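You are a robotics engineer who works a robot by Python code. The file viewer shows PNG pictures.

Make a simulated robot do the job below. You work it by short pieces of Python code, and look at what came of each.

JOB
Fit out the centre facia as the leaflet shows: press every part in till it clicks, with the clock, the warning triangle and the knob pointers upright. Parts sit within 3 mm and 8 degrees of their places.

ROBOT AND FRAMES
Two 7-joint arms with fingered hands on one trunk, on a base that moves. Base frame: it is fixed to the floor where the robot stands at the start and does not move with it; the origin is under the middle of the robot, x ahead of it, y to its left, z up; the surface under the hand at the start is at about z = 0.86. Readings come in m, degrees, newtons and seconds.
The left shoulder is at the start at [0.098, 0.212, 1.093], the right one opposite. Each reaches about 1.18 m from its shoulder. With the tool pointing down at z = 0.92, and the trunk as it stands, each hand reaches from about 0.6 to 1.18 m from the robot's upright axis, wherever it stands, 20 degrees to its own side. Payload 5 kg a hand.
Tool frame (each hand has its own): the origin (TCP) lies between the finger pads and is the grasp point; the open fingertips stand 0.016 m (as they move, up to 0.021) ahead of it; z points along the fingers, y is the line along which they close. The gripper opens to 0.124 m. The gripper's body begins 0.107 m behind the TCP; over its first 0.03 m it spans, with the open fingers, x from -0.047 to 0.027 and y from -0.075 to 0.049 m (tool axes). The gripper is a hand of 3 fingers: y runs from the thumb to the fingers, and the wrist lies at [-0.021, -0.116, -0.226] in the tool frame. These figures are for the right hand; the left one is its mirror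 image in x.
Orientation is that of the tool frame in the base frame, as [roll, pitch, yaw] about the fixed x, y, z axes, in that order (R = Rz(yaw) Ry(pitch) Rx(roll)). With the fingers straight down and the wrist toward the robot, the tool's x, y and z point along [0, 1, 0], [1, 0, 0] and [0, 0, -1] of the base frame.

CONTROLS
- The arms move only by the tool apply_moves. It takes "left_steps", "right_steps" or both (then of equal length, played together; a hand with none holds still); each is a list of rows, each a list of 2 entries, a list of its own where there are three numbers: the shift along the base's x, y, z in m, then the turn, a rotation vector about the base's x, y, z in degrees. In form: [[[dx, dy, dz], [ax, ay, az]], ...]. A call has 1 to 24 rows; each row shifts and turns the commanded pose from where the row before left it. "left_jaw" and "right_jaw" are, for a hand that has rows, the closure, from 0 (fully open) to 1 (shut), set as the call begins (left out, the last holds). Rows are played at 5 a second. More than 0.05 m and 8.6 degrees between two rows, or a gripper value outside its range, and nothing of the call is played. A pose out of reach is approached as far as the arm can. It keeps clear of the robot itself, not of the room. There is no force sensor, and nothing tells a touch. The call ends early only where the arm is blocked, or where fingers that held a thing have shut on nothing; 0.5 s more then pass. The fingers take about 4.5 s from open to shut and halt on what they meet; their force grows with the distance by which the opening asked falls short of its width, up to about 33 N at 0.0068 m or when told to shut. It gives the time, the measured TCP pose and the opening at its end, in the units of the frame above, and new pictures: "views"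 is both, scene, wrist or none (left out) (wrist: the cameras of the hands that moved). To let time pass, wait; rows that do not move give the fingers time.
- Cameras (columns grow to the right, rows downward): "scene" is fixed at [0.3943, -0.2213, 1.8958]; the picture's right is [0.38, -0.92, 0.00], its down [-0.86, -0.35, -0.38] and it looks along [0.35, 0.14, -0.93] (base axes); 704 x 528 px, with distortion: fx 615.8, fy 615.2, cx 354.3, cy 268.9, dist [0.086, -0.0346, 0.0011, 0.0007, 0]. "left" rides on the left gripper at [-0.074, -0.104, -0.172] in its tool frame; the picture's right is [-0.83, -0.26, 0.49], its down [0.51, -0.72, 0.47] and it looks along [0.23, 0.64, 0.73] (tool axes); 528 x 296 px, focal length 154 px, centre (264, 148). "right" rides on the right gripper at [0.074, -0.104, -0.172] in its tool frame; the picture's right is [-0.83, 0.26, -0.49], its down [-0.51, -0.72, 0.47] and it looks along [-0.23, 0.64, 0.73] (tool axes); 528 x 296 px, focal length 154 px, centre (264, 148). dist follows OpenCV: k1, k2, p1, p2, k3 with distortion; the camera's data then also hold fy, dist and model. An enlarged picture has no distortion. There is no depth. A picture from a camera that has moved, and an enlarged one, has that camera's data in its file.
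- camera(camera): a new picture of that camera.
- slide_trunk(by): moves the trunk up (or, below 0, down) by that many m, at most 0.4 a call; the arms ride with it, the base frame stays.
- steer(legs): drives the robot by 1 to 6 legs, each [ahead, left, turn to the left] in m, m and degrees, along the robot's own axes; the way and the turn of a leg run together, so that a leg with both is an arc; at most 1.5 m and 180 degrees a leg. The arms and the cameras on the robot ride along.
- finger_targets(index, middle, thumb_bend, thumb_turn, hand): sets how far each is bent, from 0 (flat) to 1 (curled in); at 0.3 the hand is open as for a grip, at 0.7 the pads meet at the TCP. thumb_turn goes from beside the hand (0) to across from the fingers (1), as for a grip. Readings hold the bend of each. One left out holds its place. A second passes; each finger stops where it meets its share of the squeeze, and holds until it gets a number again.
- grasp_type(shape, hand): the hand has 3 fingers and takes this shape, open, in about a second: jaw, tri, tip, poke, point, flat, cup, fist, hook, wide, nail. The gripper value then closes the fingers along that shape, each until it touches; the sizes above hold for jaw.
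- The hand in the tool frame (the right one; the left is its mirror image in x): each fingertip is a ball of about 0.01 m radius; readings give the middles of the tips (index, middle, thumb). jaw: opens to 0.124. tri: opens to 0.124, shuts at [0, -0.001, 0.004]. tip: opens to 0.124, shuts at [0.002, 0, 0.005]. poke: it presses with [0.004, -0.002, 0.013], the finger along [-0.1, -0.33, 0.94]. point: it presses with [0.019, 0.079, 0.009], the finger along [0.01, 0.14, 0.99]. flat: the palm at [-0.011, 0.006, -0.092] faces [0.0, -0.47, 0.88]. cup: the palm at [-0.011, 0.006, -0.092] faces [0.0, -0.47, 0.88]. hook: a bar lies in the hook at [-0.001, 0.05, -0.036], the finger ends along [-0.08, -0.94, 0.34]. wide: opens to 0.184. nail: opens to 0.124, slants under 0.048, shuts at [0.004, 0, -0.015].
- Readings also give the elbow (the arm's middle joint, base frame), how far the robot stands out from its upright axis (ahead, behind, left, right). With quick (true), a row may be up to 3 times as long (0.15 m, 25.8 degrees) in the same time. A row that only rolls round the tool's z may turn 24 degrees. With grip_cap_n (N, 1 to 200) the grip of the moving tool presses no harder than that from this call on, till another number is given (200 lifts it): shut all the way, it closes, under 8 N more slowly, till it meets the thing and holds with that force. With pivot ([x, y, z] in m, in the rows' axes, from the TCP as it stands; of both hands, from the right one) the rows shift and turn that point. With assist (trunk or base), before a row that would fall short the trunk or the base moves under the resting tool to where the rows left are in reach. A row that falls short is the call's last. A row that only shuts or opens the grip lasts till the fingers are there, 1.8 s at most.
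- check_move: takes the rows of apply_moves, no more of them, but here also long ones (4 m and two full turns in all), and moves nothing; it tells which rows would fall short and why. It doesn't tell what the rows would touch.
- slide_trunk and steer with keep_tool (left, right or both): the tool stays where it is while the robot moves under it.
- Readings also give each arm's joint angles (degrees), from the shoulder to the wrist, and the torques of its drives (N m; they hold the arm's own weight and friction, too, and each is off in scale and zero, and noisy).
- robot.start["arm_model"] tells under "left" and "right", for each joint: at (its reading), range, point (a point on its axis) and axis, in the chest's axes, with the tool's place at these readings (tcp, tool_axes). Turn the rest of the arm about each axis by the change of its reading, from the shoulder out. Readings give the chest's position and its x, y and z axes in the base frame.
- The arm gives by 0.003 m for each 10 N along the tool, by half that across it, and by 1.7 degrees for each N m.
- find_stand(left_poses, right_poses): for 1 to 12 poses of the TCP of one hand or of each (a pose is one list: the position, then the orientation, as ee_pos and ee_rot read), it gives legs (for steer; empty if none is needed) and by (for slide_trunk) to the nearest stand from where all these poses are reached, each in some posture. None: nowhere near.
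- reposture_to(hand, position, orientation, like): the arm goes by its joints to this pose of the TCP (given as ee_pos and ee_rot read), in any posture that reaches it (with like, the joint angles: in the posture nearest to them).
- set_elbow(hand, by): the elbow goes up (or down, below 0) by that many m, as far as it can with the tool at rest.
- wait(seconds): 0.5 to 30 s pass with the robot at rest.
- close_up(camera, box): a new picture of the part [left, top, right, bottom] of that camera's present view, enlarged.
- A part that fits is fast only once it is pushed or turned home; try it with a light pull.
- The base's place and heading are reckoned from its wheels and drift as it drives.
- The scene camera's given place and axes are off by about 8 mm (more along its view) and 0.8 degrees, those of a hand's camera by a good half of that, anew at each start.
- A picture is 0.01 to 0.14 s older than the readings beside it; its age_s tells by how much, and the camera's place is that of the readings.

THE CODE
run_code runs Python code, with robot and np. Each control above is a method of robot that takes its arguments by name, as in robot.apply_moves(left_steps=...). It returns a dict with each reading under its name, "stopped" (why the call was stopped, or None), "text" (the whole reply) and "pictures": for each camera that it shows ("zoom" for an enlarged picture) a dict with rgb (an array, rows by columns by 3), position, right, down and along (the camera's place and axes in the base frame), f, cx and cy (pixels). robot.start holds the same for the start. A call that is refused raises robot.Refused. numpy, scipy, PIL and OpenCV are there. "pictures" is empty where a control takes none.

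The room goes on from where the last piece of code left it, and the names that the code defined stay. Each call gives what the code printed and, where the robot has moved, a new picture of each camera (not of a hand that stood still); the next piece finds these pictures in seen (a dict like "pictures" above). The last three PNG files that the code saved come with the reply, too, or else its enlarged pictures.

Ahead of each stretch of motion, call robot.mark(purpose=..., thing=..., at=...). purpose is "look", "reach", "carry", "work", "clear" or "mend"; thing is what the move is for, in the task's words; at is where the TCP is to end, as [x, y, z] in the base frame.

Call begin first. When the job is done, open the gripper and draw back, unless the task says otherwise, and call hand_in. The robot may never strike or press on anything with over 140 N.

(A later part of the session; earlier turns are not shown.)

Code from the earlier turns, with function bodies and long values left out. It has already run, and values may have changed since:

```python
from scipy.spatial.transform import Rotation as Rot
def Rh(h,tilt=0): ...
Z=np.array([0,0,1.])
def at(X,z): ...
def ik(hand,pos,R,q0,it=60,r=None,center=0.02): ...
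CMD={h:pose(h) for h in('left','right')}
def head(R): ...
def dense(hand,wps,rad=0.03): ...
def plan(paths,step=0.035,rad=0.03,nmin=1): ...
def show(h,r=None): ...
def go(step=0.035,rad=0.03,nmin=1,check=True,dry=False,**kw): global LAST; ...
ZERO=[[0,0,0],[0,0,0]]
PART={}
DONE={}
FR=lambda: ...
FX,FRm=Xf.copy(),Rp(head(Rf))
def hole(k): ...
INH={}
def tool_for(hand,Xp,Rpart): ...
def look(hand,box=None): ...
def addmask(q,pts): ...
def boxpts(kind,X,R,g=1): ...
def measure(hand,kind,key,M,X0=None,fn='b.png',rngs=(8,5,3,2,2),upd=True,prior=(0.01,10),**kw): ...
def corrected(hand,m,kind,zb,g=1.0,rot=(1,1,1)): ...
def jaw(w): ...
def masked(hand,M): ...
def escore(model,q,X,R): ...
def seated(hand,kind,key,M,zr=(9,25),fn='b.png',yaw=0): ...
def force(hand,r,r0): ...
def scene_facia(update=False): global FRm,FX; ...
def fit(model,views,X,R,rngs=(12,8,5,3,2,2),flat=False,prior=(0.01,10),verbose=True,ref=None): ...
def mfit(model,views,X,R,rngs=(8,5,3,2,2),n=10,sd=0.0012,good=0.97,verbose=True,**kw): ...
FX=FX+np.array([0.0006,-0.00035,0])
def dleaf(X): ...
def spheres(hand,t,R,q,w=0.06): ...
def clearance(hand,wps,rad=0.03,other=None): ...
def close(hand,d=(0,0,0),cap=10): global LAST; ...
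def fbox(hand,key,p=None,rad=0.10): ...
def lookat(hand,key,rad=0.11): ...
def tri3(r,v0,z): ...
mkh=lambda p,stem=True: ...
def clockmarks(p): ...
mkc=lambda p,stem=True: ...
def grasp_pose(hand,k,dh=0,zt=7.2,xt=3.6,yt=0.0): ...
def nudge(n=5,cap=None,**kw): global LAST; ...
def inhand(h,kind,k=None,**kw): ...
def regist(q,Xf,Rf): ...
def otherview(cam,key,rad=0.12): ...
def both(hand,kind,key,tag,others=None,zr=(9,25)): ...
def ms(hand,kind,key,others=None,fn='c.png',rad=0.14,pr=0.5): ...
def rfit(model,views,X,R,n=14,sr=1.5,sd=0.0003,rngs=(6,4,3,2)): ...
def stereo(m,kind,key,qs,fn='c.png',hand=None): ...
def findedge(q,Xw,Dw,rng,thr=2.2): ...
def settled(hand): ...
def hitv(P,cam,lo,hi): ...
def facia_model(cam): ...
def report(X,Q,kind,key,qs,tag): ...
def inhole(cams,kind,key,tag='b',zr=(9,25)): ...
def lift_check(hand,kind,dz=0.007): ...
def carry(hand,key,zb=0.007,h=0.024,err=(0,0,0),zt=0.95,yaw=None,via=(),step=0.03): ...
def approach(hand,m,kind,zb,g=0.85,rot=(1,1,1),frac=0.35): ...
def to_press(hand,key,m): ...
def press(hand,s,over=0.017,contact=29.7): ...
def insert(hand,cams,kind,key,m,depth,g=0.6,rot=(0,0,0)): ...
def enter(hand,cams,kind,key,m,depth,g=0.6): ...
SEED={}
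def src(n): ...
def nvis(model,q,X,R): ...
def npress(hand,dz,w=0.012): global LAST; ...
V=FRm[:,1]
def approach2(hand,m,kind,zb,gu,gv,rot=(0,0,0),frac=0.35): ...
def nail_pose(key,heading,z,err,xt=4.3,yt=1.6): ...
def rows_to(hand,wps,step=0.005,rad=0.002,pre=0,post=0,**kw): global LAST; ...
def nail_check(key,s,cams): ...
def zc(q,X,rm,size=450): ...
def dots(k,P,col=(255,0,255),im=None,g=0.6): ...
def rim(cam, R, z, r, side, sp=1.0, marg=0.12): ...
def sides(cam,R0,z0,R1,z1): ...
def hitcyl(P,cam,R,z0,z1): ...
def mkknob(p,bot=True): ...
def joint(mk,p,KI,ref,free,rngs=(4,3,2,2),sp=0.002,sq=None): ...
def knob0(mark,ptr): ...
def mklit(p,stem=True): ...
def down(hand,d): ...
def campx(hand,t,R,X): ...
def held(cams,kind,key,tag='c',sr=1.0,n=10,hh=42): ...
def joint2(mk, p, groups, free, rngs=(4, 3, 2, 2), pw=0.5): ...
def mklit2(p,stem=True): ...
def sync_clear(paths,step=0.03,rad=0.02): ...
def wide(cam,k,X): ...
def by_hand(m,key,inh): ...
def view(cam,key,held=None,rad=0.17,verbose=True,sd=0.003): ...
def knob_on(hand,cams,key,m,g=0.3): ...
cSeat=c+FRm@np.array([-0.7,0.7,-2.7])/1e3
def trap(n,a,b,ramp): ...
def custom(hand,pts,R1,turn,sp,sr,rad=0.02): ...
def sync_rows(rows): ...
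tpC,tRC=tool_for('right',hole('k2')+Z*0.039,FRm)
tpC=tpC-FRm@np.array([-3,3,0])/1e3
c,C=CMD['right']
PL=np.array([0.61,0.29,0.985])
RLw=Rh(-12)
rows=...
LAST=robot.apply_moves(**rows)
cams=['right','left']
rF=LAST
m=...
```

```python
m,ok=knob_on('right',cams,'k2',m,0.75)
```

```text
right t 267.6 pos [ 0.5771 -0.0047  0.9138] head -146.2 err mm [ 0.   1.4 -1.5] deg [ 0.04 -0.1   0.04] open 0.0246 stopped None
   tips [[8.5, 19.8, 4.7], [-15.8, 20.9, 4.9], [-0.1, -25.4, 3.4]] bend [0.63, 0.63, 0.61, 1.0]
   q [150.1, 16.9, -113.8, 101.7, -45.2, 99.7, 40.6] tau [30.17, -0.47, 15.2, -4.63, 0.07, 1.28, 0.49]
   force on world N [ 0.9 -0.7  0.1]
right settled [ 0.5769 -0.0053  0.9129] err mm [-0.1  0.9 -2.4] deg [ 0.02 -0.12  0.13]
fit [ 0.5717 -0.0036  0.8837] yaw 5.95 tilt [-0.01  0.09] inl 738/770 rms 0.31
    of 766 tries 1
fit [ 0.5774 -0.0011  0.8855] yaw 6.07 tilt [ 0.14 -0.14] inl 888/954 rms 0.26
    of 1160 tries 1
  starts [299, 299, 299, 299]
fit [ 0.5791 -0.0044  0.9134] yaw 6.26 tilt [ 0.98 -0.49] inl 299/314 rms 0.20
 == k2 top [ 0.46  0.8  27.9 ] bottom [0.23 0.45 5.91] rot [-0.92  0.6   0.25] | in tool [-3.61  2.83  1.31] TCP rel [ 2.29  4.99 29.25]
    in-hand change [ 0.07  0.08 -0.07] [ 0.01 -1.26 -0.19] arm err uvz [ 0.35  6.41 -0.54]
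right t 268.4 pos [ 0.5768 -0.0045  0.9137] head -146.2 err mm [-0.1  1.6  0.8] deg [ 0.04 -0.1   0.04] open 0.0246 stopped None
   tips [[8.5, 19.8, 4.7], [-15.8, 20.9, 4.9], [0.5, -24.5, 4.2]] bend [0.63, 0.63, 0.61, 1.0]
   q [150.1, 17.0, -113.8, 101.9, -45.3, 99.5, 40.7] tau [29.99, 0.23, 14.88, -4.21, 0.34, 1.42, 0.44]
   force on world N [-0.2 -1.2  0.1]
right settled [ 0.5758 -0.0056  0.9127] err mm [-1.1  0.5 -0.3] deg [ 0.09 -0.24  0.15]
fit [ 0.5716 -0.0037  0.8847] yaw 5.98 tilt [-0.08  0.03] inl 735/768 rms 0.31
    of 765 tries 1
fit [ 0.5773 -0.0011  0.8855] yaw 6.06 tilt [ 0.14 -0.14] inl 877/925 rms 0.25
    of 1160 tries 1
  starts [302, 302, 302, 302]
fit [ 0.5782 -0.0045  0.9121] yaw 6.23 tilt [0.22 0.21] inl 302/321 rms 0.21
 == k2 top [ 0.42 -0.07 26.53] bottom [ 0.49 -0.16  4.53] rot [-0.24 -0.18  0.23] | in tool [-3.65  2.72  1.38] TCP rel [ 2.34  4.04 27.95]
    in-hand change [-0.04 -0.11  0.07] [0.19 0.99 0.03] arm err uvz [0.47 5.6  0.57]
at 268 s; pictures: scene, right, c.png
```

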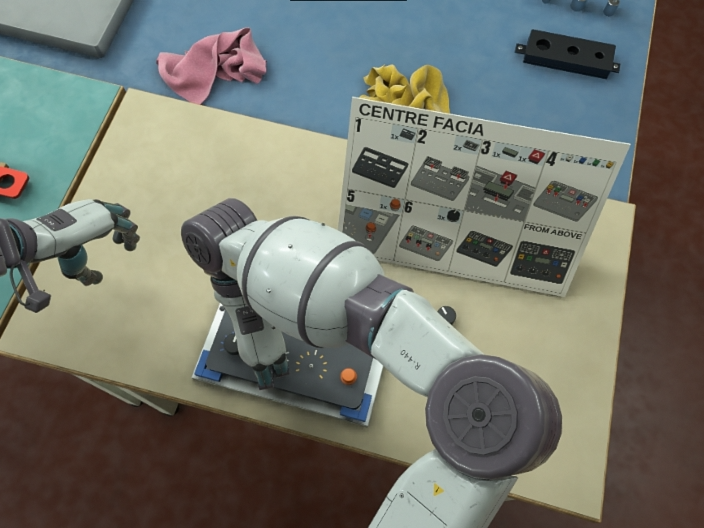

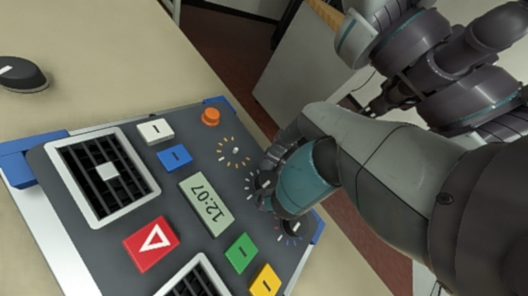

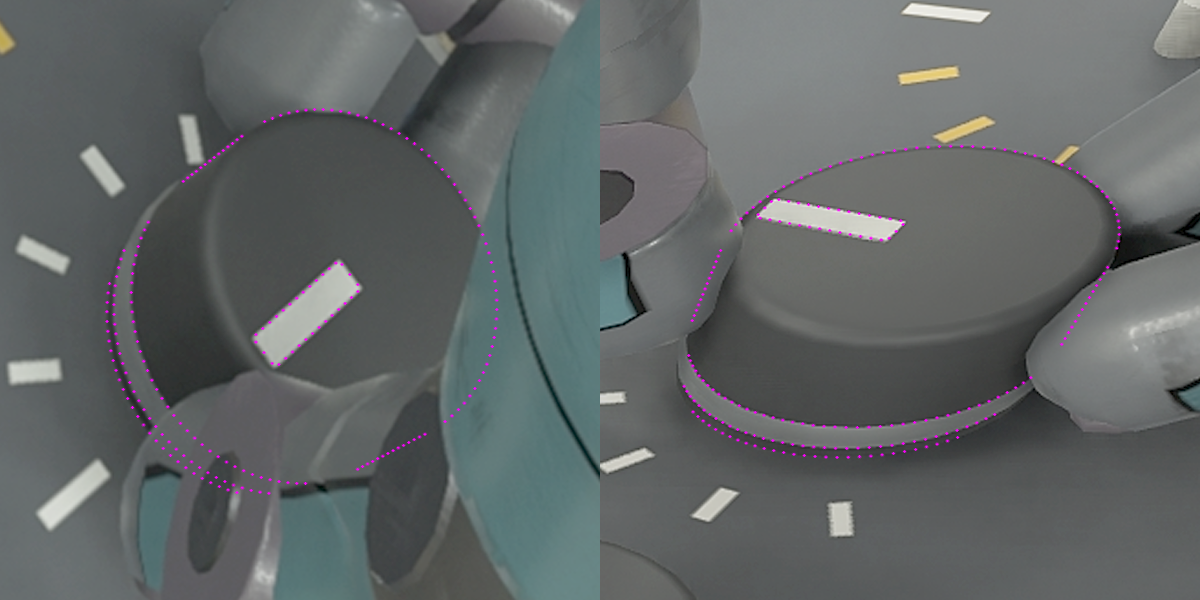

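```python
def knob_home(hand,cams,key,m,pull=2.6):
    global cSeat
    robot.mark(purpose='work',thing='knob',at=(hole(key)+Z*0.024).tolist())
    c,C=CMD[hand]; cSeat=c+FRm@np.array([-0.7*m['top'][0],-0.7*m['top'][1],22.35-m['top'][2]])/1e3
    rows_to(hand,[(at(cSeat,c[2]-0.0008),C),(cSeat-Z*0.008,C)],step=0.003,rad=0.0005); force(hand,LAST,rF)
    s=held(cams,'knob',key,n=6,sr=1.0)
    if s['top'][2]<22.8 and not LAST['stopped']:
        rows_to(hand,[(cSeat+Z*pull/1e3,C)],step=0.005); force(hand,LAST,rF); s=held(cams,'knob',key,n=6,sr=.5)
    return s
s=knob_home('right',cams,'k2',m)
```

```text
right t 269.5 pos [ 0.5765 -0.0037  0.9073] head -146.2 err mm [-0.4  2.1  6.6] deg [-0.01 -0.37  0.05] open 0.0245 stopped None
   tips [[8.5, 19.8, 4.7], [-16.4, 20.0, 5.1], [0.5, -24.5, 4.2]] bend [0.63, 0.63, 0.61, 1.0]
   q [149.5, 16.9, -114.0, 101.9, -45.8, 99.1, 40.8] tau [24.33, -4.3, 11.68, -2.47, -0.03, -0.41, 0.17]
   force on world N [ -1.3   1.8 -12.5]
right settled [ 0.5764 -0.0029  0.9063] err mm [-0.5  2.9  5.5] deg [ 0.21 -0.42  0.1 ]
fit [ 0.5724 -0.0016  0.8841] yaw 5.95 tilt [-0.13 -0.05] inl 714/745 rms 0.31
    of 762 tries 2
fit [ 0.5781 -0.0019  0.8853] yaw 6.09 tilt [ 0.07 -0.11] inl 838/904 rms 0.25
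    of 1169 tries 1
  starts [312, 312, 312, 312, 312, 172]
fit [ 0.5783 -0.0041  0.9077] yaw 6.15 tilt [0.11 0.23] inl 313/327 rms 0.20
 == k2 top [ 0.01  0.08 22.2 ] bottom [0.09 0.03 0.2 ] rot [-0.13 -0.22  0.15] | in tool [-3.35  2.6  -0.1 ] TCP rel [ 1.76  3.94 22.14]
    in-hand change [ 0.3  -0.12 -1.48] [-0.05  0.04  0.05] arm err uvz [0.17 5.45 6.94]
right t 270.7 pos [ 0.5774 -0.0069  0.9109] head -146.2 err mm [ 0.5 -1.1 -0.4] deg [ 0.1  -0.18  0.04] open 0.0244 stopped None
   tips [[8.5, 19.8, 4.7], [-16.1, 21.2, 4.9], [0.5, -24.5, 4.2]] bend [0.63, 0.63, 0.61, 1.0]
   q [149.7, 17.0, -113.7, 101.9, -45.6, 99.5, 40.8] tau [31.13, 0.24, 16.75, -4.66, 0.54, 1.78, 0.43]
   force on world N [-0.2 -0.8  3.8]
right settled [ 0.5755 -0.0047  0.9098] err mm [-1.4  1.1 -1.5] deg [ 0.16 -0.21  0.05]
fit [ 0.571  -0.0032  0.8858] yaw 6.01 tilt [ 0.22 -0.02] inl 714/754 rms 0.32
    of 762 tries 2
fit [ 0.5781 -0.0035  0.8861] yaw 6.15 tilt [ 0.46 -0.01] inl 872/924 rms 0.27
    of 1166 tries 1
  starts [314, 313, 313, 313, 313, 91]
fit [ 0.5783 -0.0041  0.9078] yaw 6.17 tilt [0.02 0.18] inl 313/324 rms 0.22
 == k2 top [ 0.01  0.04 22.22] bottom [0.08 0.03 0.22] rot [-0.04 -0.17  0.17] | in tool [-3.62  2.78  1.75] TCP rel [ 1.89  4.18 24.02]
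    in-hand change [-0.27  0.18  1.84] [-0.01 -0.09 -0.13] arm err uvz [ 0.3   5.68 -1.78]
at 271 s; pictures: scene, c.png
```

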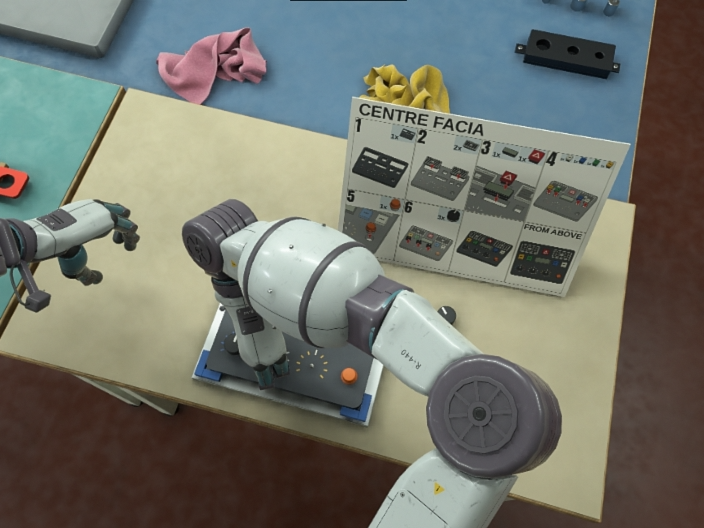

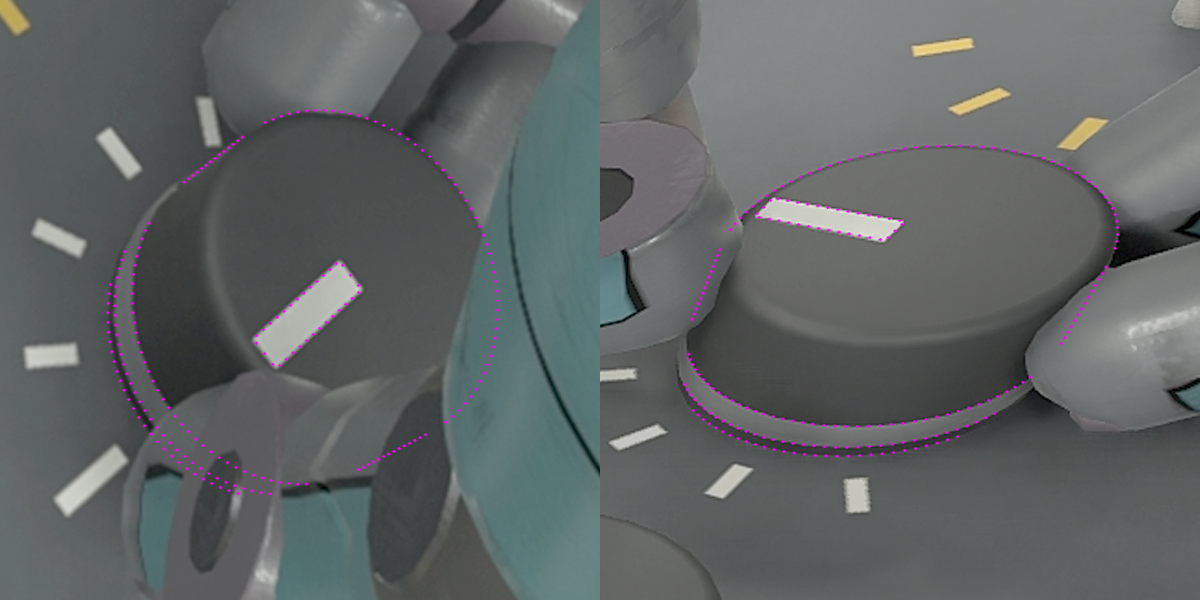

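```python
DONE['k2']='knob'
GB,RB=grasp_pose('right','knobB',8-47.6,zt=0.0,xt=3.9,yt=2.2)
robot.mark(purpose='clear',thing='knob',at=at(cSeat,0.934).tolist())
c,C=CMD['right']
rows_to('right',[(cSeat+Z*0.0005,C)],step=0.005)
rows_to('right',[(at(cSeat,0.934),C)],step=0.012,pre=3,right_jaw=jaw(0.046))
c,C=CMD['right']; tp=at(GB,0.907)
rows=dict(right_steps=custom('right',[at(c,0.952),at(GB,0.95),tp],RB,(head(RB)-head(C))%360,trap(24,0,24,4),trap(24,0,22,2.5),rad=0.015))
cl=sync_rows(rows); assert cl.min()>0.03 and 'every row' in robot.check_move(**rows)['text']
robot.mark(purpose='reach',thing='knob',at=GB.tolist())
LAST=robot.apply_moves(**rows); CMD['right']=(tp,RB); show('right'); assert not LAST['stopped']
mR=inhand('right','knob','knobB',flat=True)
s=inhole(['left','scene'],'knob','k2',zr=(20,29))
```

```text
right t 271.1 pos [ 0.5772 -0.0043  0.9097] head -146.2 err mm [0.3 1.5 0.5] deg [ 0.1  -0.18  0.04] open 0.0244 stopped None
   tips [[8.5, 19.8, 4.7], [-16.1, 21.2, 4.9], [0.5, -24.5, 4.2]] bend [0.63, 0.63, 0.61, 1.0]
   q [149.6, 17.0, -113.7, 101.9, -45.7, 99.4, 40.8] tau [30.79, -0.29, 16.51, -4.52, 0.17, 1.44, 0.5]
right t 274.0 pos [ 0.5768 -0.0035  0.9337] head -146.2 err mm [-0.1  2.3 -0.3] deg [ 0.1  -0.18  0.04] open 0.0461 stopped None
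   tips [[8.1, 32.6, 4.3], [-15.5, 32.4, 5.6], [-0.2, -35.0, 3.6]] bend [0.55, 0.55, 0.55, 1.0]
   q [151.5, 17.1, -113.1, 101.5, -43.9, 100.8, 40.7] tau [29.76, -0.51, 15.54, -4.44, 0.37, 1.3, 0.49]
right max [0.018 7.795]
rows 24 arms [0.11 0.1  0.1  0.1  0.11 0.12 0.12 0.13 0.15 0.16 0.18 0.2  0.23 0.25 0.28 0.3  0.32 0.34 0.37 0.39 0.4  0.4  0.4  0.4 ] (9, 9) leaflet [0.338 0.044] q [array([ 149.,   78.,  -97.,  132., -102.,   71., -134.]), array([ 143.,   62., -106.,  116., -112.,   61., -126.])]
every row is in reach
right t 279.2 pos [ 0.7521 -0.2495  0.9061] head 7.7 err mm [-1.7  0.5 -0.9] deg [-0.01  0.1  -0.09] open 0.0461 stopped None
   tips [[8.1, 32.6, 4.3], [-15.5, 32.4, 5.6], [-0.2, -35.0, 3.6]] bend [0.55, 0.55, 0.55, 1.0]
   q [148.0, 60.8, -112.2, 115.9, -111.1, 58.7, -125.1] tau [25.26, -14.36, 18.23, -2.59, -0.92, -0.59, 0.42]
right settled [ 0.7522 -0.2491  0.9061] err mm [-1.6  0.9 -0.9] deg [-0.01  0.24 -0.01]
fit [ 0.7571 -0.2532  0.8793] yaw 47.87 tilt [-0.  0.] inl 174/174 rms 0.14
 in tool [-4.73  4.39 26.8 ] slip [-1.1   1.61 25.05]
left settled [0.611  0.2865 0.9864] err mm [ 1.  -3.5  1.4] deg [-0.2  -0.16  0.14]
fit [ 0.5781 -0.0036  0.8851] yaw 6.15 tilt [ 0.14 -0.05] inl 1149/1170 rms 0.26
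    of 1170 tries 1
fit [ 0.5778 -0.0037  0.8856] yaw 6.13 tilt [-0. -0.] inl 1174/1189 rms 0.27
    of 1179 tries 1
fit [ 0.5783 -0.004   0.9078] yaw 6.17 tilt [0.16 0.19] inl 405/434 rms 0.23
 == k2 top [-0.05  0.05 22.27] bottom [ 0.01 -0.02  0.27] rot [-0.17 -0.17  0.17] | in tool [-290.36   27.19   79.84] TCP rel [-284.96   63.61  101.04]
at 279 s; pictures: scene, right, right.png, b.png
```

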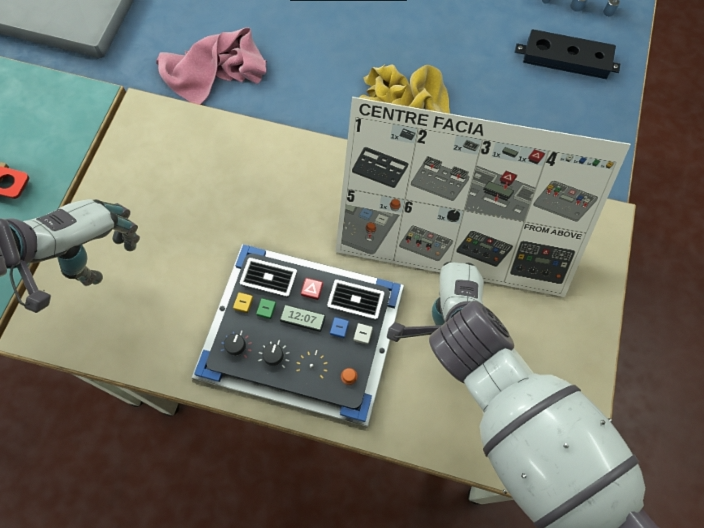

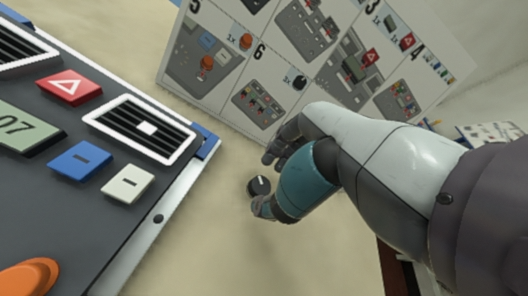

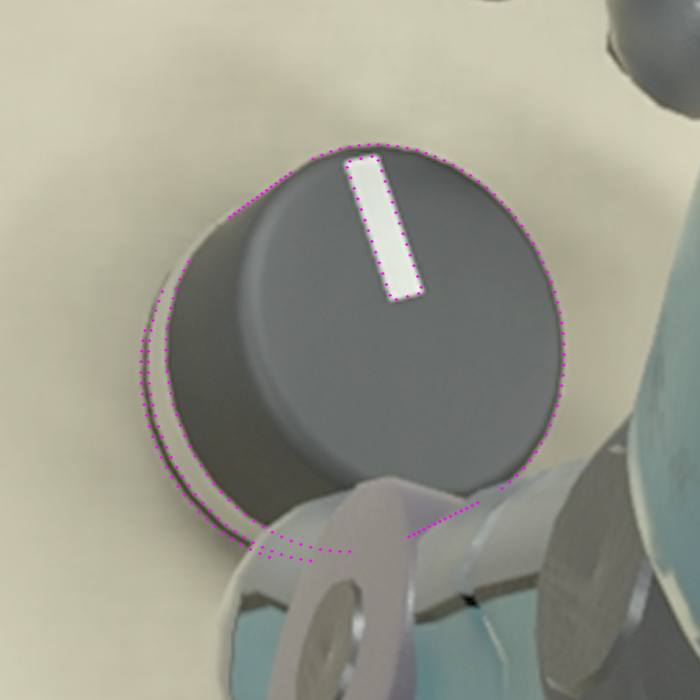

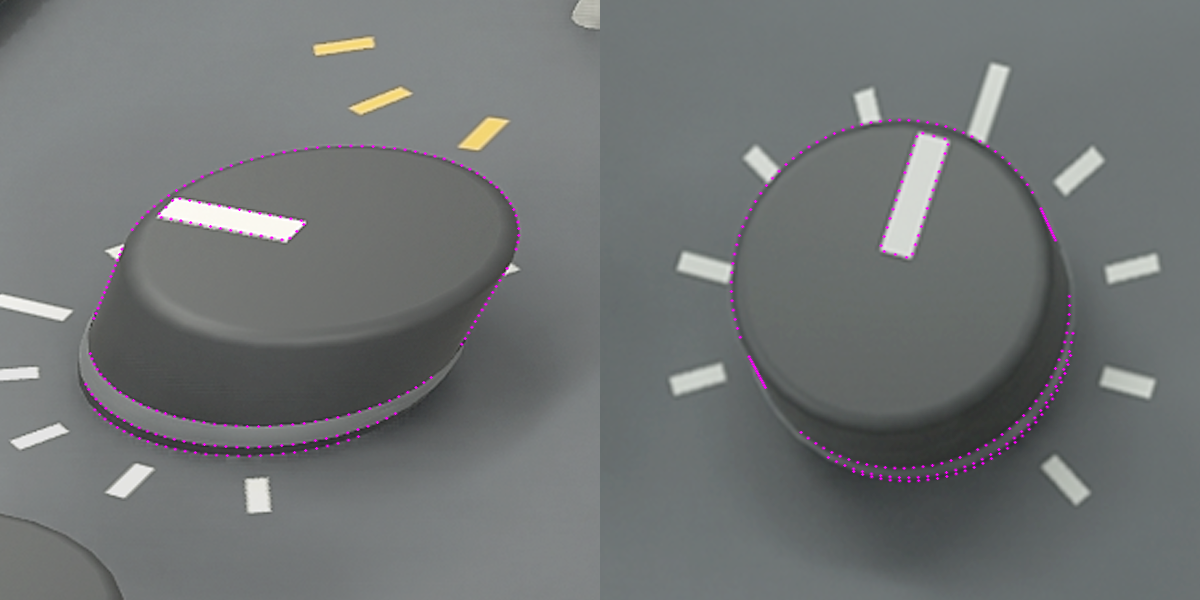

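```python
PART['knobB']=(mR['X'],mR['Q'])
go(right=down('right',(-0.3,1.2,26.0)),step=0.009,rad=0.002,check=False)
mR=inhand('right','knob','knobB',flat=True); x=INH['right'][0]*1e3
if abs(x[0]+3.8)<2.2 and abs(x[1]-2.5)<2.2 and -1.5<x[2]<3.5:
    nudge(right=(0,0,0),right_jaw=1.0,cap=10,n=3); mR=inhand('right','knob')
    robot.mark(purpose='carry',thing='knob',at=(hole('k3')+Z*0.024).tolist())
    ok=lift_check('right','knob')
```

```text
right t 280.4 pos [ 0.7548 -0.2478  0.8802] head 7.7 err mm [-0.2  2.4 -0.8] deg [ 0.09  0.11 -0.09] open 0.0461 stopped None
   tips [[8.1, 32.6, 4.3], [-15.5, 32.4, 5.6], [-0.2, -35.0, 3.6]] bend [0.55, 0.55, 0.55, 1.0]
   q [145.5, 60.5, -112.5, 115.9, -113.9, 57.3, -123.5] tau [24.96, -14.22, 18.35, -2.11, -0.99, -0.5, 0.43]
right settled [ 0.7523 -0.2479  0.8793] err mm [-2.7  2.3 -1.7] deg [ 0.02  0.28 -0.09]
fit [ 0.7555 -0.2536  0.8785] yaw 48.00 tilt [-0.  0.] inl 148/150 rms 0.18
 in tool [-6.06  2.36  0.8 ] slip [ -1.34  -2.03 -26.  ]
at 280 s; pictures: scene, right, right.png
```

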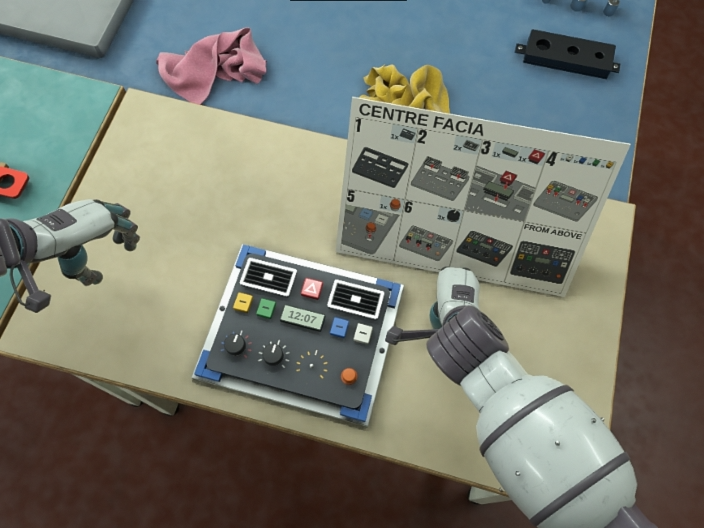

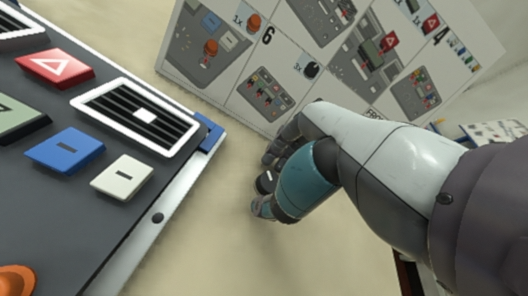

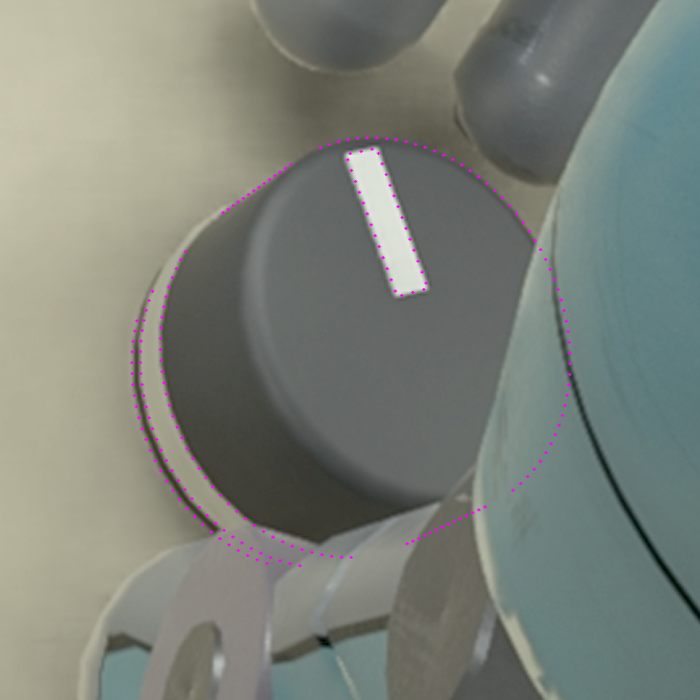

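```python
nudge(right=(-1.7,0,0),right_jaw=1.0,cap=10,n=8); mR=inhand('right','knob')
if 0.021<LAST['right_opening']<0.029:
    robot.mark(purpose='carry',thing='knob',at=(hole('k3')+Z*0.024).tolist())
    ok=lift_check('right','knob')
```

```text
right t 282.1 pos [ 0.7536 -0.2498  0.8813] head 7.7 err mm [-1.6  2.1  0.3] deg [ 0.1   0.01 -0.09] open 0.0241 stopped None
   tips [[8.6, 20.3, 4.4], [-16.2, 21.9, 4.4], [-1.4, -24.6, 3.1]] bend [0.63, 0.62, 0.61, 1.0]
   q [145.5, 60.8, -112.4, 115.9, -113.8, 57.3, -123.8] tau [24.62, -12.7, 17.74, -2.41, -0.97, -0.56, 0.44]
right settled [ 0.7528 -0.2506  0.88  ] err mm [-2.5  1.3 -1. ] deg [ 0.01  0.24 -0.12]
fit [ 0.756  -0.2546  0.8792] yaw 49.24 tilt [0.98 1.4 ] inl 112/120 rms 0.19
 in tool [-4.41  2.63  0.78] slip [ 1.66  0.27 -0.02]
right t 283.0 pos [ 0.755  -0.2494  0.8872] head 7.7 err mm [-0.2  2.5 -0.8] deg [ 0.09  0.11 -0.09] open 0.024 stopped None
   tips [[8.8, 20.2, 6.0], [-16.2, 21.9, 4.4], [0.1, -24.7, 3.8]] bend [0.63, 0.62, 0.61, 1.0]
   q [146.4, 60.6, -112.8, 115.7, -113.0, 57.4, -124.1] tau [24.47, -13.87, 17.98, -2.59, -0.94, -0.68, 0.43]
right settled [ 0.7548 -0.2489  0.8863] err mm [-0.4  2.9 -1.7] deg [ 0.01  0.27 -0.1 ]
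fit [ 0.7581 -0.2527  0.8855] yaw 49.22 tilt [1.3  2.61] inl 113/118 rms 0.22
 in tool [-4.21  2.71  0.78] slip [0.19 0.08 0.  ]
moved in hand 0.21 mm 1.25 deg
at 283 s; pictures: scene, right, right.png
```

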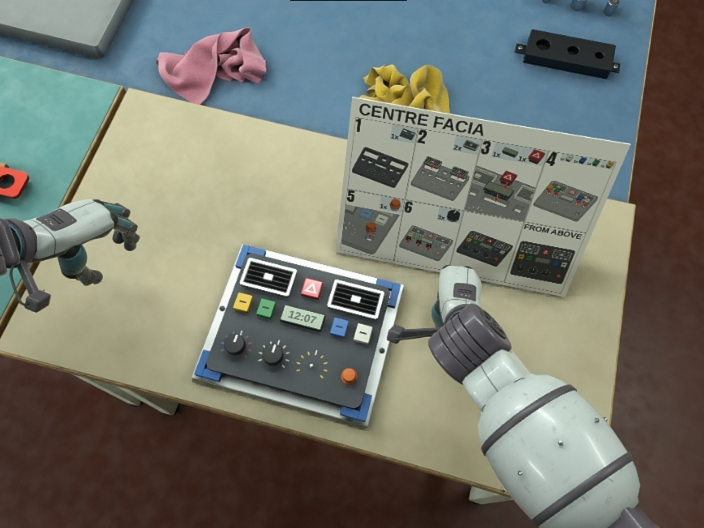

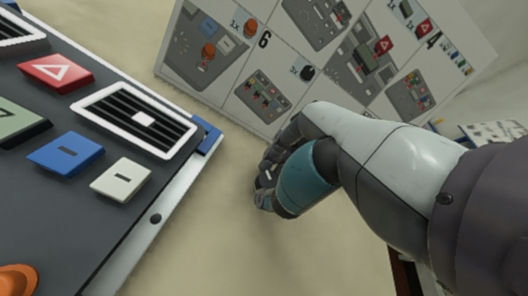

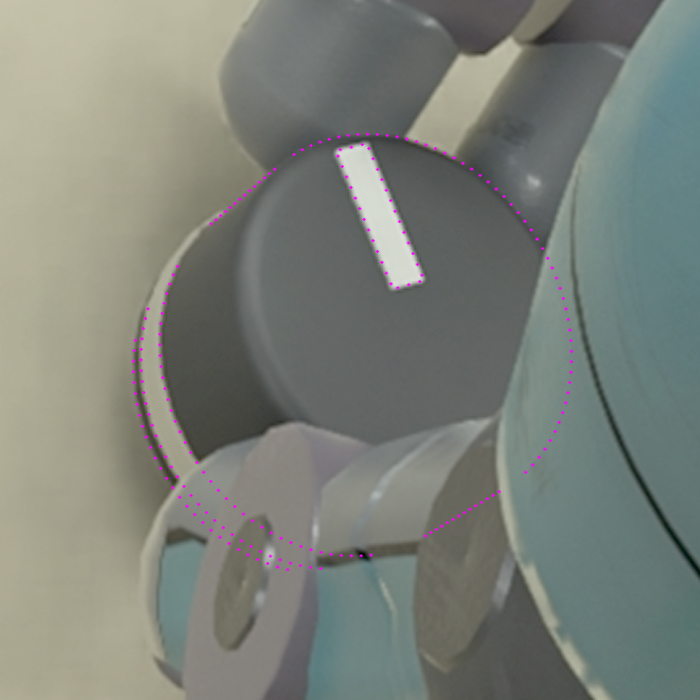

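```python
carry('right','k3',zb=0.0165,h=0.022,err=(-0.8,2.2,0),zt=0.945,step=0.025)
SEED['right']=(FX-V*0.002,FRm)
m=held(cams,'knob','k3',sr=.8)
```

```text
clearance leaflet (np.float64(0.027), 0, 0) other arm (np.float64(0.135), (9, 9), 578) end q [ 146.   35. -102.  135. -108.  104.  -47.] e 0.0000
right t 286.4 pos [ 0.5822 -0.0669  0.9236] head -35.8 err mm [-1.2 -0.2 -1.3] deg [ 0.14  0.12 -0.18] open 0.0241 stopped None
   tips [[9.3, 19.9, 4.5], [-14.6, 21.0, 4.1], [1.1, -24.7, 3.5]] bend [0.63, 0.63, 0.61, 1.0]
   q [150.9, 33.7, -107.1, 135.2, -105.9, 98.9, -45.1] tau [24.99, -5.95, 14.61, -3.66, -1.26, 0.8, 0.37]
right settled [ 0.5824 -0.0663  0.9232] err mm [-0.9  0.4 -1.7] deg [ 0.19  0.24 -0.09]
fit [ 0.5774 -0.0058  0.8848] yaw 6.12 tilt [ 0.06 -0.04] inl 863/913 rms 0.30
    of 868 tries 2
fit [ 0.578  -0.0034  0.8852] yaw 6.15 tilt [ 0.14 -0.03] inl 831/854 rms 0.26
    of 898 tries 1
  starts [267, 267, 267, 267, 267, 267, 266, 266, 265, 265]
fit [ 0.5829 -0.0692  0.9228] yaw 4.38 tilt [-0.77 -0.27] inl 265/278 rms 0.25
 == k3 top [-1.68 -2.21 37.28] bottom [-1.75 -1.9  15.28] rot [ 0.8   0.2  -1.61] | in tool [-4.05  2.53  1.07] TCP rel [-6.36 -1.45 38.47]
    in-hand change [ 0.16 -0.18  0.29] [-0.76  0.63  1.39] arm err uvz [-2.23  0.02 -0.92]
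at 286 s; pictures: scene, right, c.png
```

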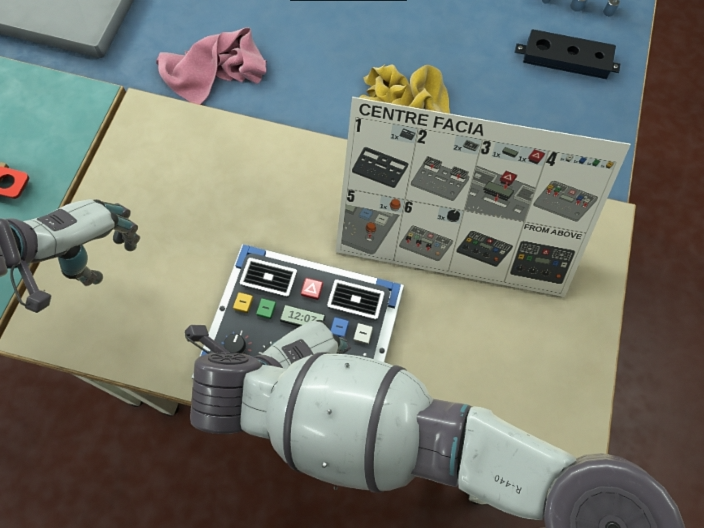

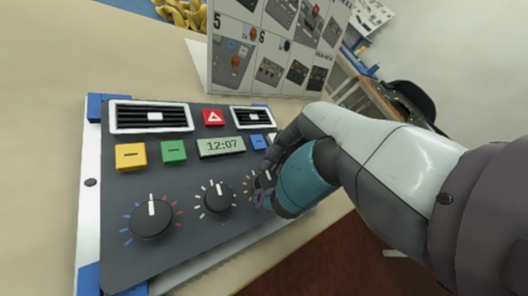

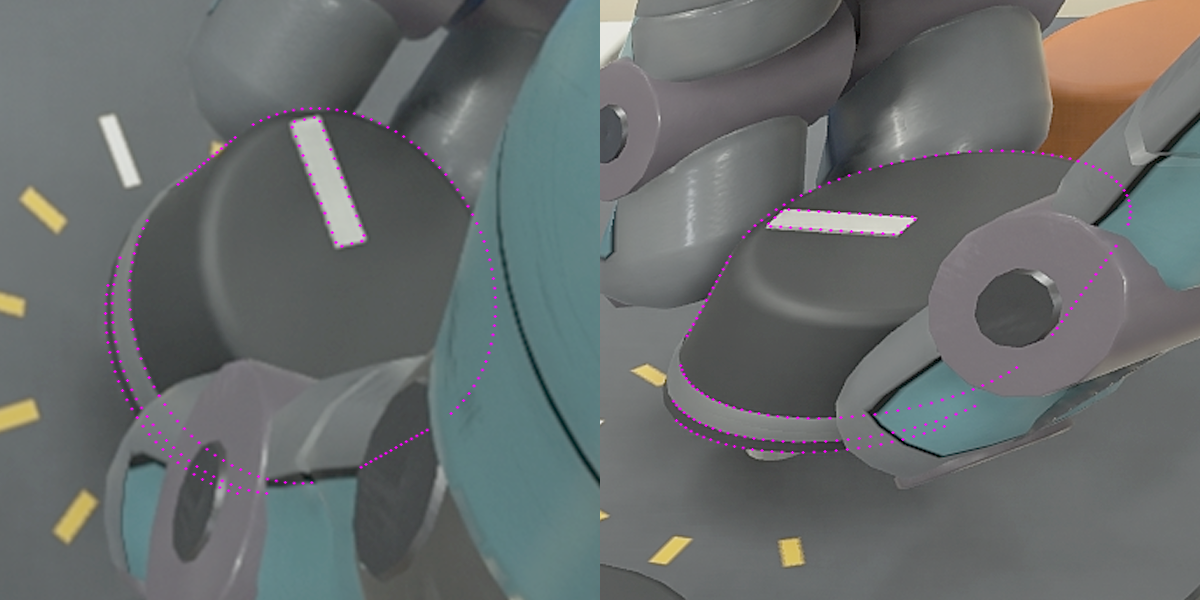

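```python
approach2('right',m,'knob',11.3,0.75,0.75,(1,0,1)); m=held(cams,'knob','k3',sr=.5,n=5); rF=LAST
if np.hypot(*m['bot'][:2])<1.5 and m['bot'][2]>9.5: m,ok=knob_on('right',cams,'k3',m,0.65)
```

```text
right t 287.5 pos [ 0.5853 -0.0673  0.9201] head -33.9 err mm [ 0.2  0.6 -0.8] deg [-0.1  -0.08  0.02] open 0.0241 stopped None
   tips [[9.3, 19.9, 4.5], [-14.6, 21.0, 4.1], [1.1, -24.7, 3.5]] bend [0.63, 0.63, 0.61, 1.0]
   q [150.6, 34.2, -107.4, 134.9, -106.8, 98.0, -47.5] tau [25.02, -7.02, 14.81, -3.27, -1.37, 0.85, 0.44]
right settled [ 0.5841 -0.0671  0.9188] err mm [-1.   0.7 -2.1] deg [-0.14  0.08  0.05]
fit [ 0.5759 -0.0058  0.8835] yaw 6.09 tilt [0.13 0.07] inl 826/884 rms 0.27
    of 859 tries 2
fit [ 0.5781 -0.0036  0.8851] yaw 6.14 tilt [ 0.15 -0.04] inl 846/877 rms 0.26
    of 900 tries 1
  starts [263, 262, 262, 262, 262]
fit [ 0.5861 -0.0702  0.9196] yaw 6.12 tilt [-0.23  0.03] inl 262/280 rms 0.25
 == k3 top [-0.42  0.86 34.05] bottom [-0.4   0.95 12.05] rot [ 0.23 -0.05  0.12] | in tool [-4.04  2.53  1.08] TCP rel [-5.12  1.49 35.23]
    in-hand change [ 0. -0.  0.] [-0.03 -0.    0.05] arm err uvz [-2.28  1.34 -0.18]
right t 288.6 pos [ 0.5841 -0.0671  0.9165] head -33.9 err mm [-0.4  1.1  0.6] deg [-0.08 -0.22  0.02] open 0.0241 stopped None
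   tips [[9.3, 19.9, 4.5], [-14.6, 21.0, 4.1], [1.1, -24.7, 3.5]] bend [0.63, 0.63, 0.61, 1.0]
   q [150.2, 34.1, -107.6, 135.2, -107.4, 98.0, -46.9] tau [25.21, -7.47, 14.41, -3.22, -1.29, 0.71, 0.49]
   force on world N [-0.1  0.4 -0.5]
right settled [ 0.5832 -0.0674  0.9154] err mm [-1.3  0.8 -0.5] deg [-0.   -0.19  0.02]
fit [ 0.5763 -0.0063  0.8849] yaw 6.09 tilt [-0.12 -0.03] inl 768/831 rms 0.29
    of 798 tries 2
fit [ 0.578  -0.0036  0.885 ] yaw 6.14 tilt [ 0.15 -0.03] inl 853/876 rms 0.26
    of 898 tries 1
  starts [253, 253, 251, 251]
fit [ 0.5851 -0.0699  0.9148] yaw 6.26 tilt [-0.2   0.85] inl 253/277 rms 0.25
 == k3 top [-0.8  -0.08 29.29] bottom [-0.47 -0.04  7.3 ] rot [ 0.11 -0.86  0.26] | in tool [-4.05  2.61  1.11] TCP rel [-5.56  0.48 30.5 ]
    in-hand change [-0.01  0.09  0.03] [-0.42 -0.73 -0.2 ] arm err uvz [-2.98  0.96  0.14]
right t 289.6 pos [ 0.5834 -0.0677  0.913 ] head -33.9 err mm [-1.2  0.6  0.9] deg [-0.08 -0.22  0.02] open 0.0218 stopped None
   tips [[9.3, 19.9, 4.5], [-15.2, 20.9, 5.2], [1.1, -24.7, 3.5]] bend [0.63, 0.63, 0.62, 1.0]
   q [149.9, 34.1, -107.8, 135.2, -107.8, 97.9, -46.8] tau [24.89, -6.09, 14.79, -3.42, -1.48, 0.67, 0.4]
   force on world N [ 0.7  0.3 -0.7]
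right settled [ 0.5844 -0.0677  0.9137] err mm [-0.1  0.6  1.6] deg [-0.04 -0.09  0.02]
fit [ 0.5774 -0.006   0.8863] yaw 6.06 tilt [ 0.02 -0.01] inl 784/828 rms 0.27
    of 851 tries 2
fit [ 0.578  -0.0035  0.8851] yaw 6.15 tilt [ 0.15 -0.02] inl 841/865 rms 0.25
    of 898 tries 1
  starts [247, 247, 247, 246]
fit [ 0.5852 -0.0701  0.9113] yaw 5.92 tilt [-0.69  0.37] inl 247/269 rms 0.25
 == k3 top [-0.63 -0.01 25.78] bottom [-0.46  0.24  3.78] rot [ 0.65 -0.44 -0.08] | in tool [-3.65  2.35  1.51] TCP rel [-4.91  0.49 27.38]
    in-hand change [ 0.4  -0.26  0.41] [-0.11  0.66  0.37] arm err uvz [-2.47  0.95  0.82]
at 290 s; pictures: scene, right, c.png
```

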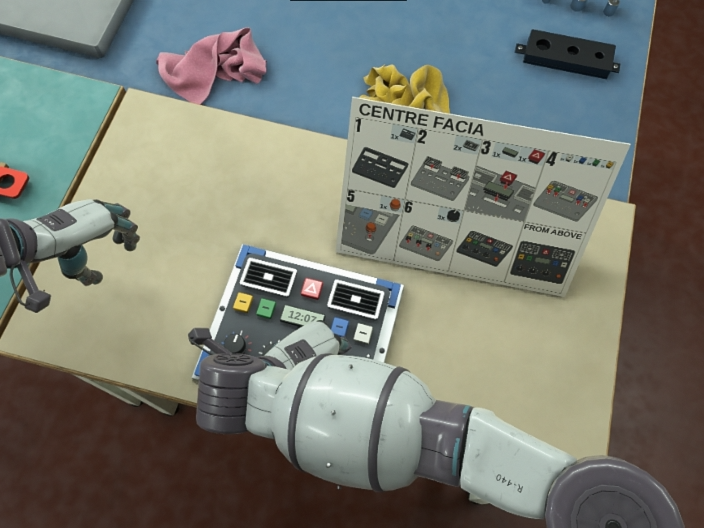

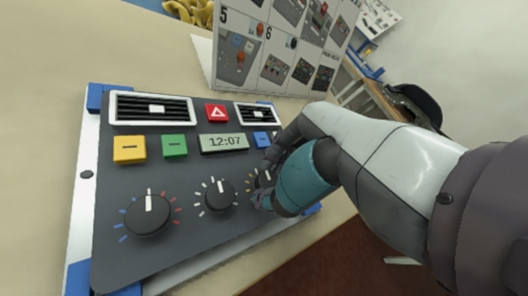

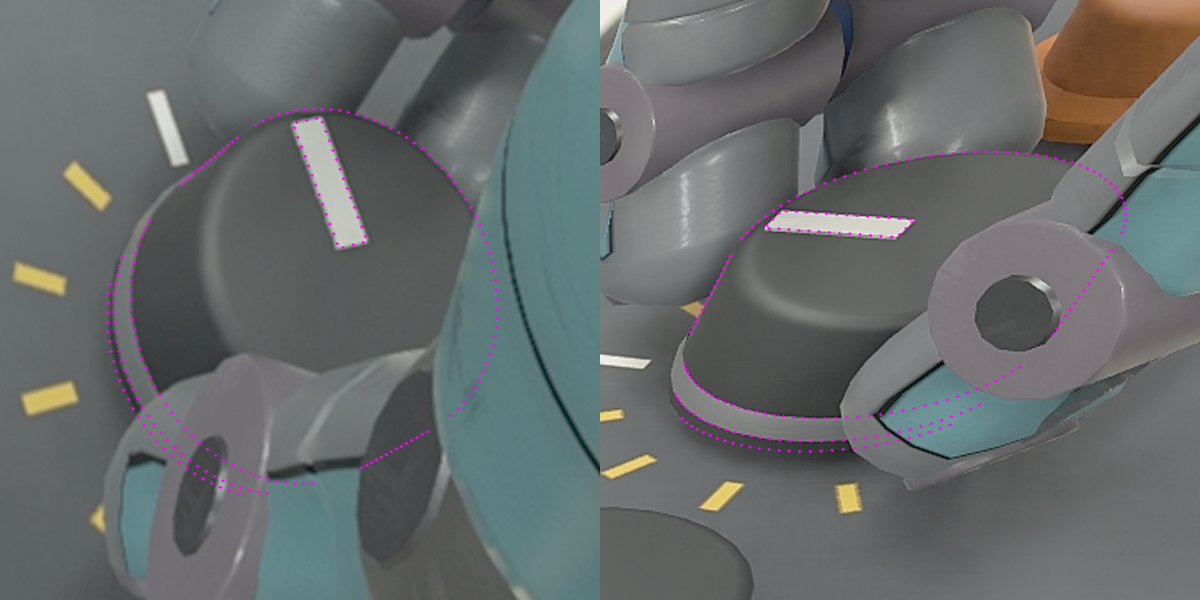

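```python
s=knob_home('right',cams,'k3',m)
```

```text
right t 290.9 pos [ 0.5852 -0.0681  0.9075] head -33.9 err mm [0.6 0.6 6.8] deg [ 0.06 -0.56  0.01] open 0.0244 stopped None
   tips [[7.9, 20.1, 4.1], [-15.2, 20.9, 5.2], [1.9, -25.0, 3.2]] bend [0.63, 0.63, 0.61, 1.0]
   q [149.3, 34.1, -108.1, 135.3, -108.7, 97.8, -46.4] tau [20.41, -8.59, 10.09, -2.38, 0.03, -0.01, 0.3]
   force on world N [ -0.4   0.5 -11.3]
right settled [ 0.5837 -0.066   0.9065] err mm [-0.9  2.7  5.8] deg [ 0.12 -0.37  0.06]
fit [ 0.5764 -0.0043  0.8845] yaw 6.13 tilt [-0.02 -0.06] inl 788/841 rms 0.27
    of 790 tries 2
fit [ 0.5785 -0.0025  0.8861] yaw 6.14 tilt [ 0.17 -0.13] inl 848/879 rms 0.26
    of 902 tries 2
  starts [263, 262, 260, 260, 125, 113]
fit [ 0.5853 -0.0706  0.9078] yaw 5.77 tilt [-0.11  0.04] inl 257/281 rms 0.22
 == k3 top [-0.1   0.05 22.28] bottom [-0.08  0.08  0.28] rot [ 0.1  -0.06 -0.23] | in tool [-4.07  2.58 -0.31] TCP rel [-4.88  0.7  22.08]
    in-hand change [-0.42  0.23 -1.82] [ 0.8  -0.28  0.14] arm err uvz [-2.88  1.15  6.95]
right t 292.2 pos [ 0.5855 -0.0689  0.91  ] head -33.9 err mm [ 0.9 -0.2 -1.3] deg [ 0.03 -0.06  0.02] open 0.0228 stopped None
   tips [[7.9, 20.1, 4.1], [-15.7, 21.5, 4.5], [1.1, -24.9, 3.8]] bend [0.63, 0.62, 0.62, 1.0]
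   q [149.5, 34.2, -107.8, 135.3, -108.2, 98.0, -46.8] tau [26.06, -6.5, 16.09, -3.69, -1.76, 1.41, 0.53]
   force on world N [ 0.4 -1.1  3.3]
right settled [ 0.5857 -0.0685  0.9093] err mm [ 1.1  0.2 -2. ] deg [ 0.01 -0.09  0.12]
fit [ 0.5781 -0.0068  0.8852] yaw 6.23 tilt [-0.04 -0.02] inl 789/836 rms 0.27
    of 838 tries 2
fit [ 0.5774 -0.0029  0.886 ] yaw 6.18 tilt [ 0.13 -0.05] inl 843/875 rms 0.26
    of 900 tries 1
  starts [256, 255, 254, 254, 121, 89]
fit [ 0.5853 -0.0706  0.9079] yaw 5.77 tilt [-0.13 -0.03] inl 254/282 rms 0.24
 == k3 top [-0.1   0.02 22.33] bottom [-0.11  0.07  0.33] rot [ 0.13  0.02 -0.23] | in tool [-4.24  2.36  1.69] TCP rel [-4.84  0.88 24.13]
    in-hand change [-0.18 -0.21  2.  ] [-0.18  0.29 -0.03] arm err uvz [-2.84  1.34 -1.6 ]
at 292 s; pictures: scene, right, c.png
```

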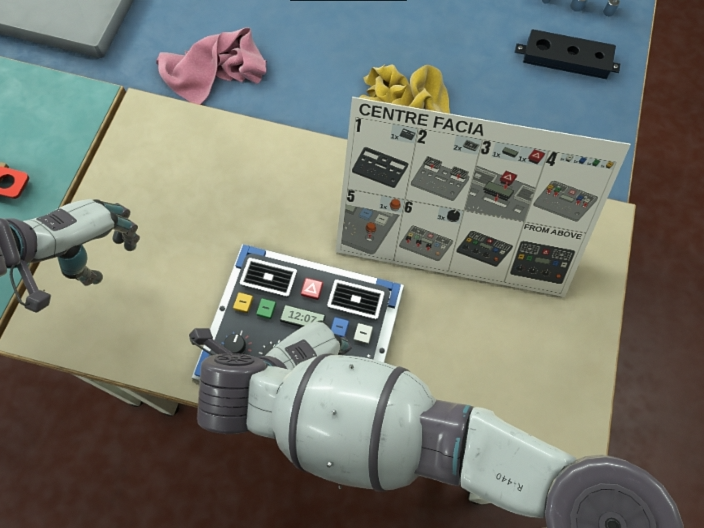

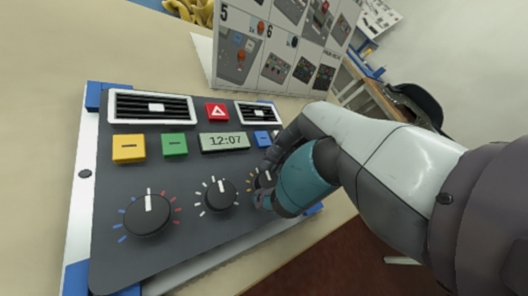

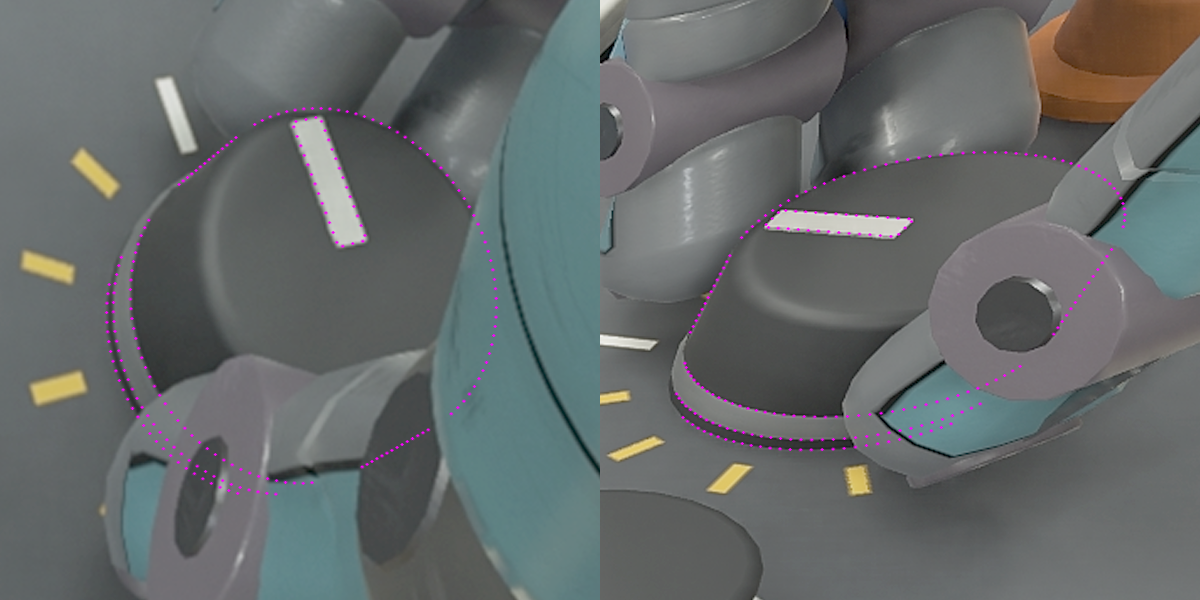

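```python
DONE['k3']='knob'
PR=np.array([0.58,-0.33,1.0]); robot.mark(purpose='clear',thing='knob',at=PR.tolist())
c,C=CMD['right']
rows_to('right',[(cSeat+Z*0.0005,C)],step=0.005)
rows_to('right',[(at(cSeat,0.94),C)],step=0.013,pre=3,right_jaw=jaw(0.042))
c,C=CMD['right']; W=[(at(c,0.975),C),(PR,Rh(3))]
rows=plan({'right':W},0.03,0.03,1); rows['left_steps']=[ZERO]*len(rows['right_steps']); cl=sync_rows(rows); assert cl.min()>0.04 and 'every row' in robot.check_move(**rows)['text']
LAST=robot.apply_moves(**rows,left_jaw=0.0,right_jaw=0.0,grip_cap_n=200); CMD['right']=W[-1]; show('right'); show('left')
```

```text
right t 292.7 pos [ 0.5854 -0.0689  0.9095] head -33.9 err mm [ 0.8 -0.2  0.3] deg [ 0.03 -0.06  0.02] open 0.0231 stopped None
   tips [[9.0, 20.1, 5.3], [-15.7, 21.5, 4.5], [1.1, -24.9, 3.8]] bend [0.63, 0.63, 0.62, 1.0]
   q [149.4, 34.2, -107.9, 135.3, -108.3, 98.0, -46.7] tau [25.58, -6.36, 15.33, -3.39, -1.41, 1.18, 0.42]
right t 295.5 pos [ 0.5847 -0.0671  0.9405] head -33.9 err mm [0.1 1.6 0.5] deg [-0.02 -0.14  0.02] open 0.0405 stopped None
   tips [[7.6, 30.4, 5.2], [-16.0, 30.9, 5.0], [-0.3, -31.6, 4.3]] bend [0.56, 0.56, 0.57, 1.0]
   q [152.2, 34.6, -106.0, 134.7, -104.7, 98.4, -48.6] tau [24.31, -6.67, 14.73, -4.28, -1.28, 0.92, 0.43]
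rows 12 arms [0.14 0.14 0.17 0.2  0.23 0.26 0.3  0.33 0.37 0.4  0.43 0.44] (9, 9) leaflet [0.338 0.196] q [array([ 141.,   78.,  -89.,  133., -102.,   73., -135.]), array([ 148.,   84.,  -93.,  135., -102.,   78., -129.])]
every row is in reach
right t 298.2 pos [ 0.5799 -0.33    1.0008] head 2.9 err mm [-0.1  0.   0.8] deg [ 0.01 -0.1  -0.1 ] open 0.1231 stopped None
   tips [[8.2, 68.9, 3.7], [-15.6, 70.7, 5.1], [-0.1, -73.1, 1.9]] bend [0.31, 0.3, 0.33, 0.97]
   q [148.7, 83.4, -93.2, 135.4, -102.5, 77.7, -129.3] tau [14.24, -19.13, 15.72, -3.84, -1.08, -0.66, 0.44]
left t 298.2 pos [0.6114 0.2873 0.9873] head -11.8 err mm [ 1.4 -2.7  2.3] deg [-0.24 -0.15  0.2 ] open 0.1162 stopped None
   tips [[-9.4, 70.6, 4.1], [16.4, 70.6, 4.3], [-0.4, -72.5, 1.9]] bend [0.3, 0.31, 0.34, 0.98]
   q [148.9, 77.8, -97.1, 132.5, -102.1, 71.0, -133.7] tau [18.93, -7.94, 9.62, -2.62, -0.48, -0.76, 0.03]
at 298 s; pictures: scene, right, left
```

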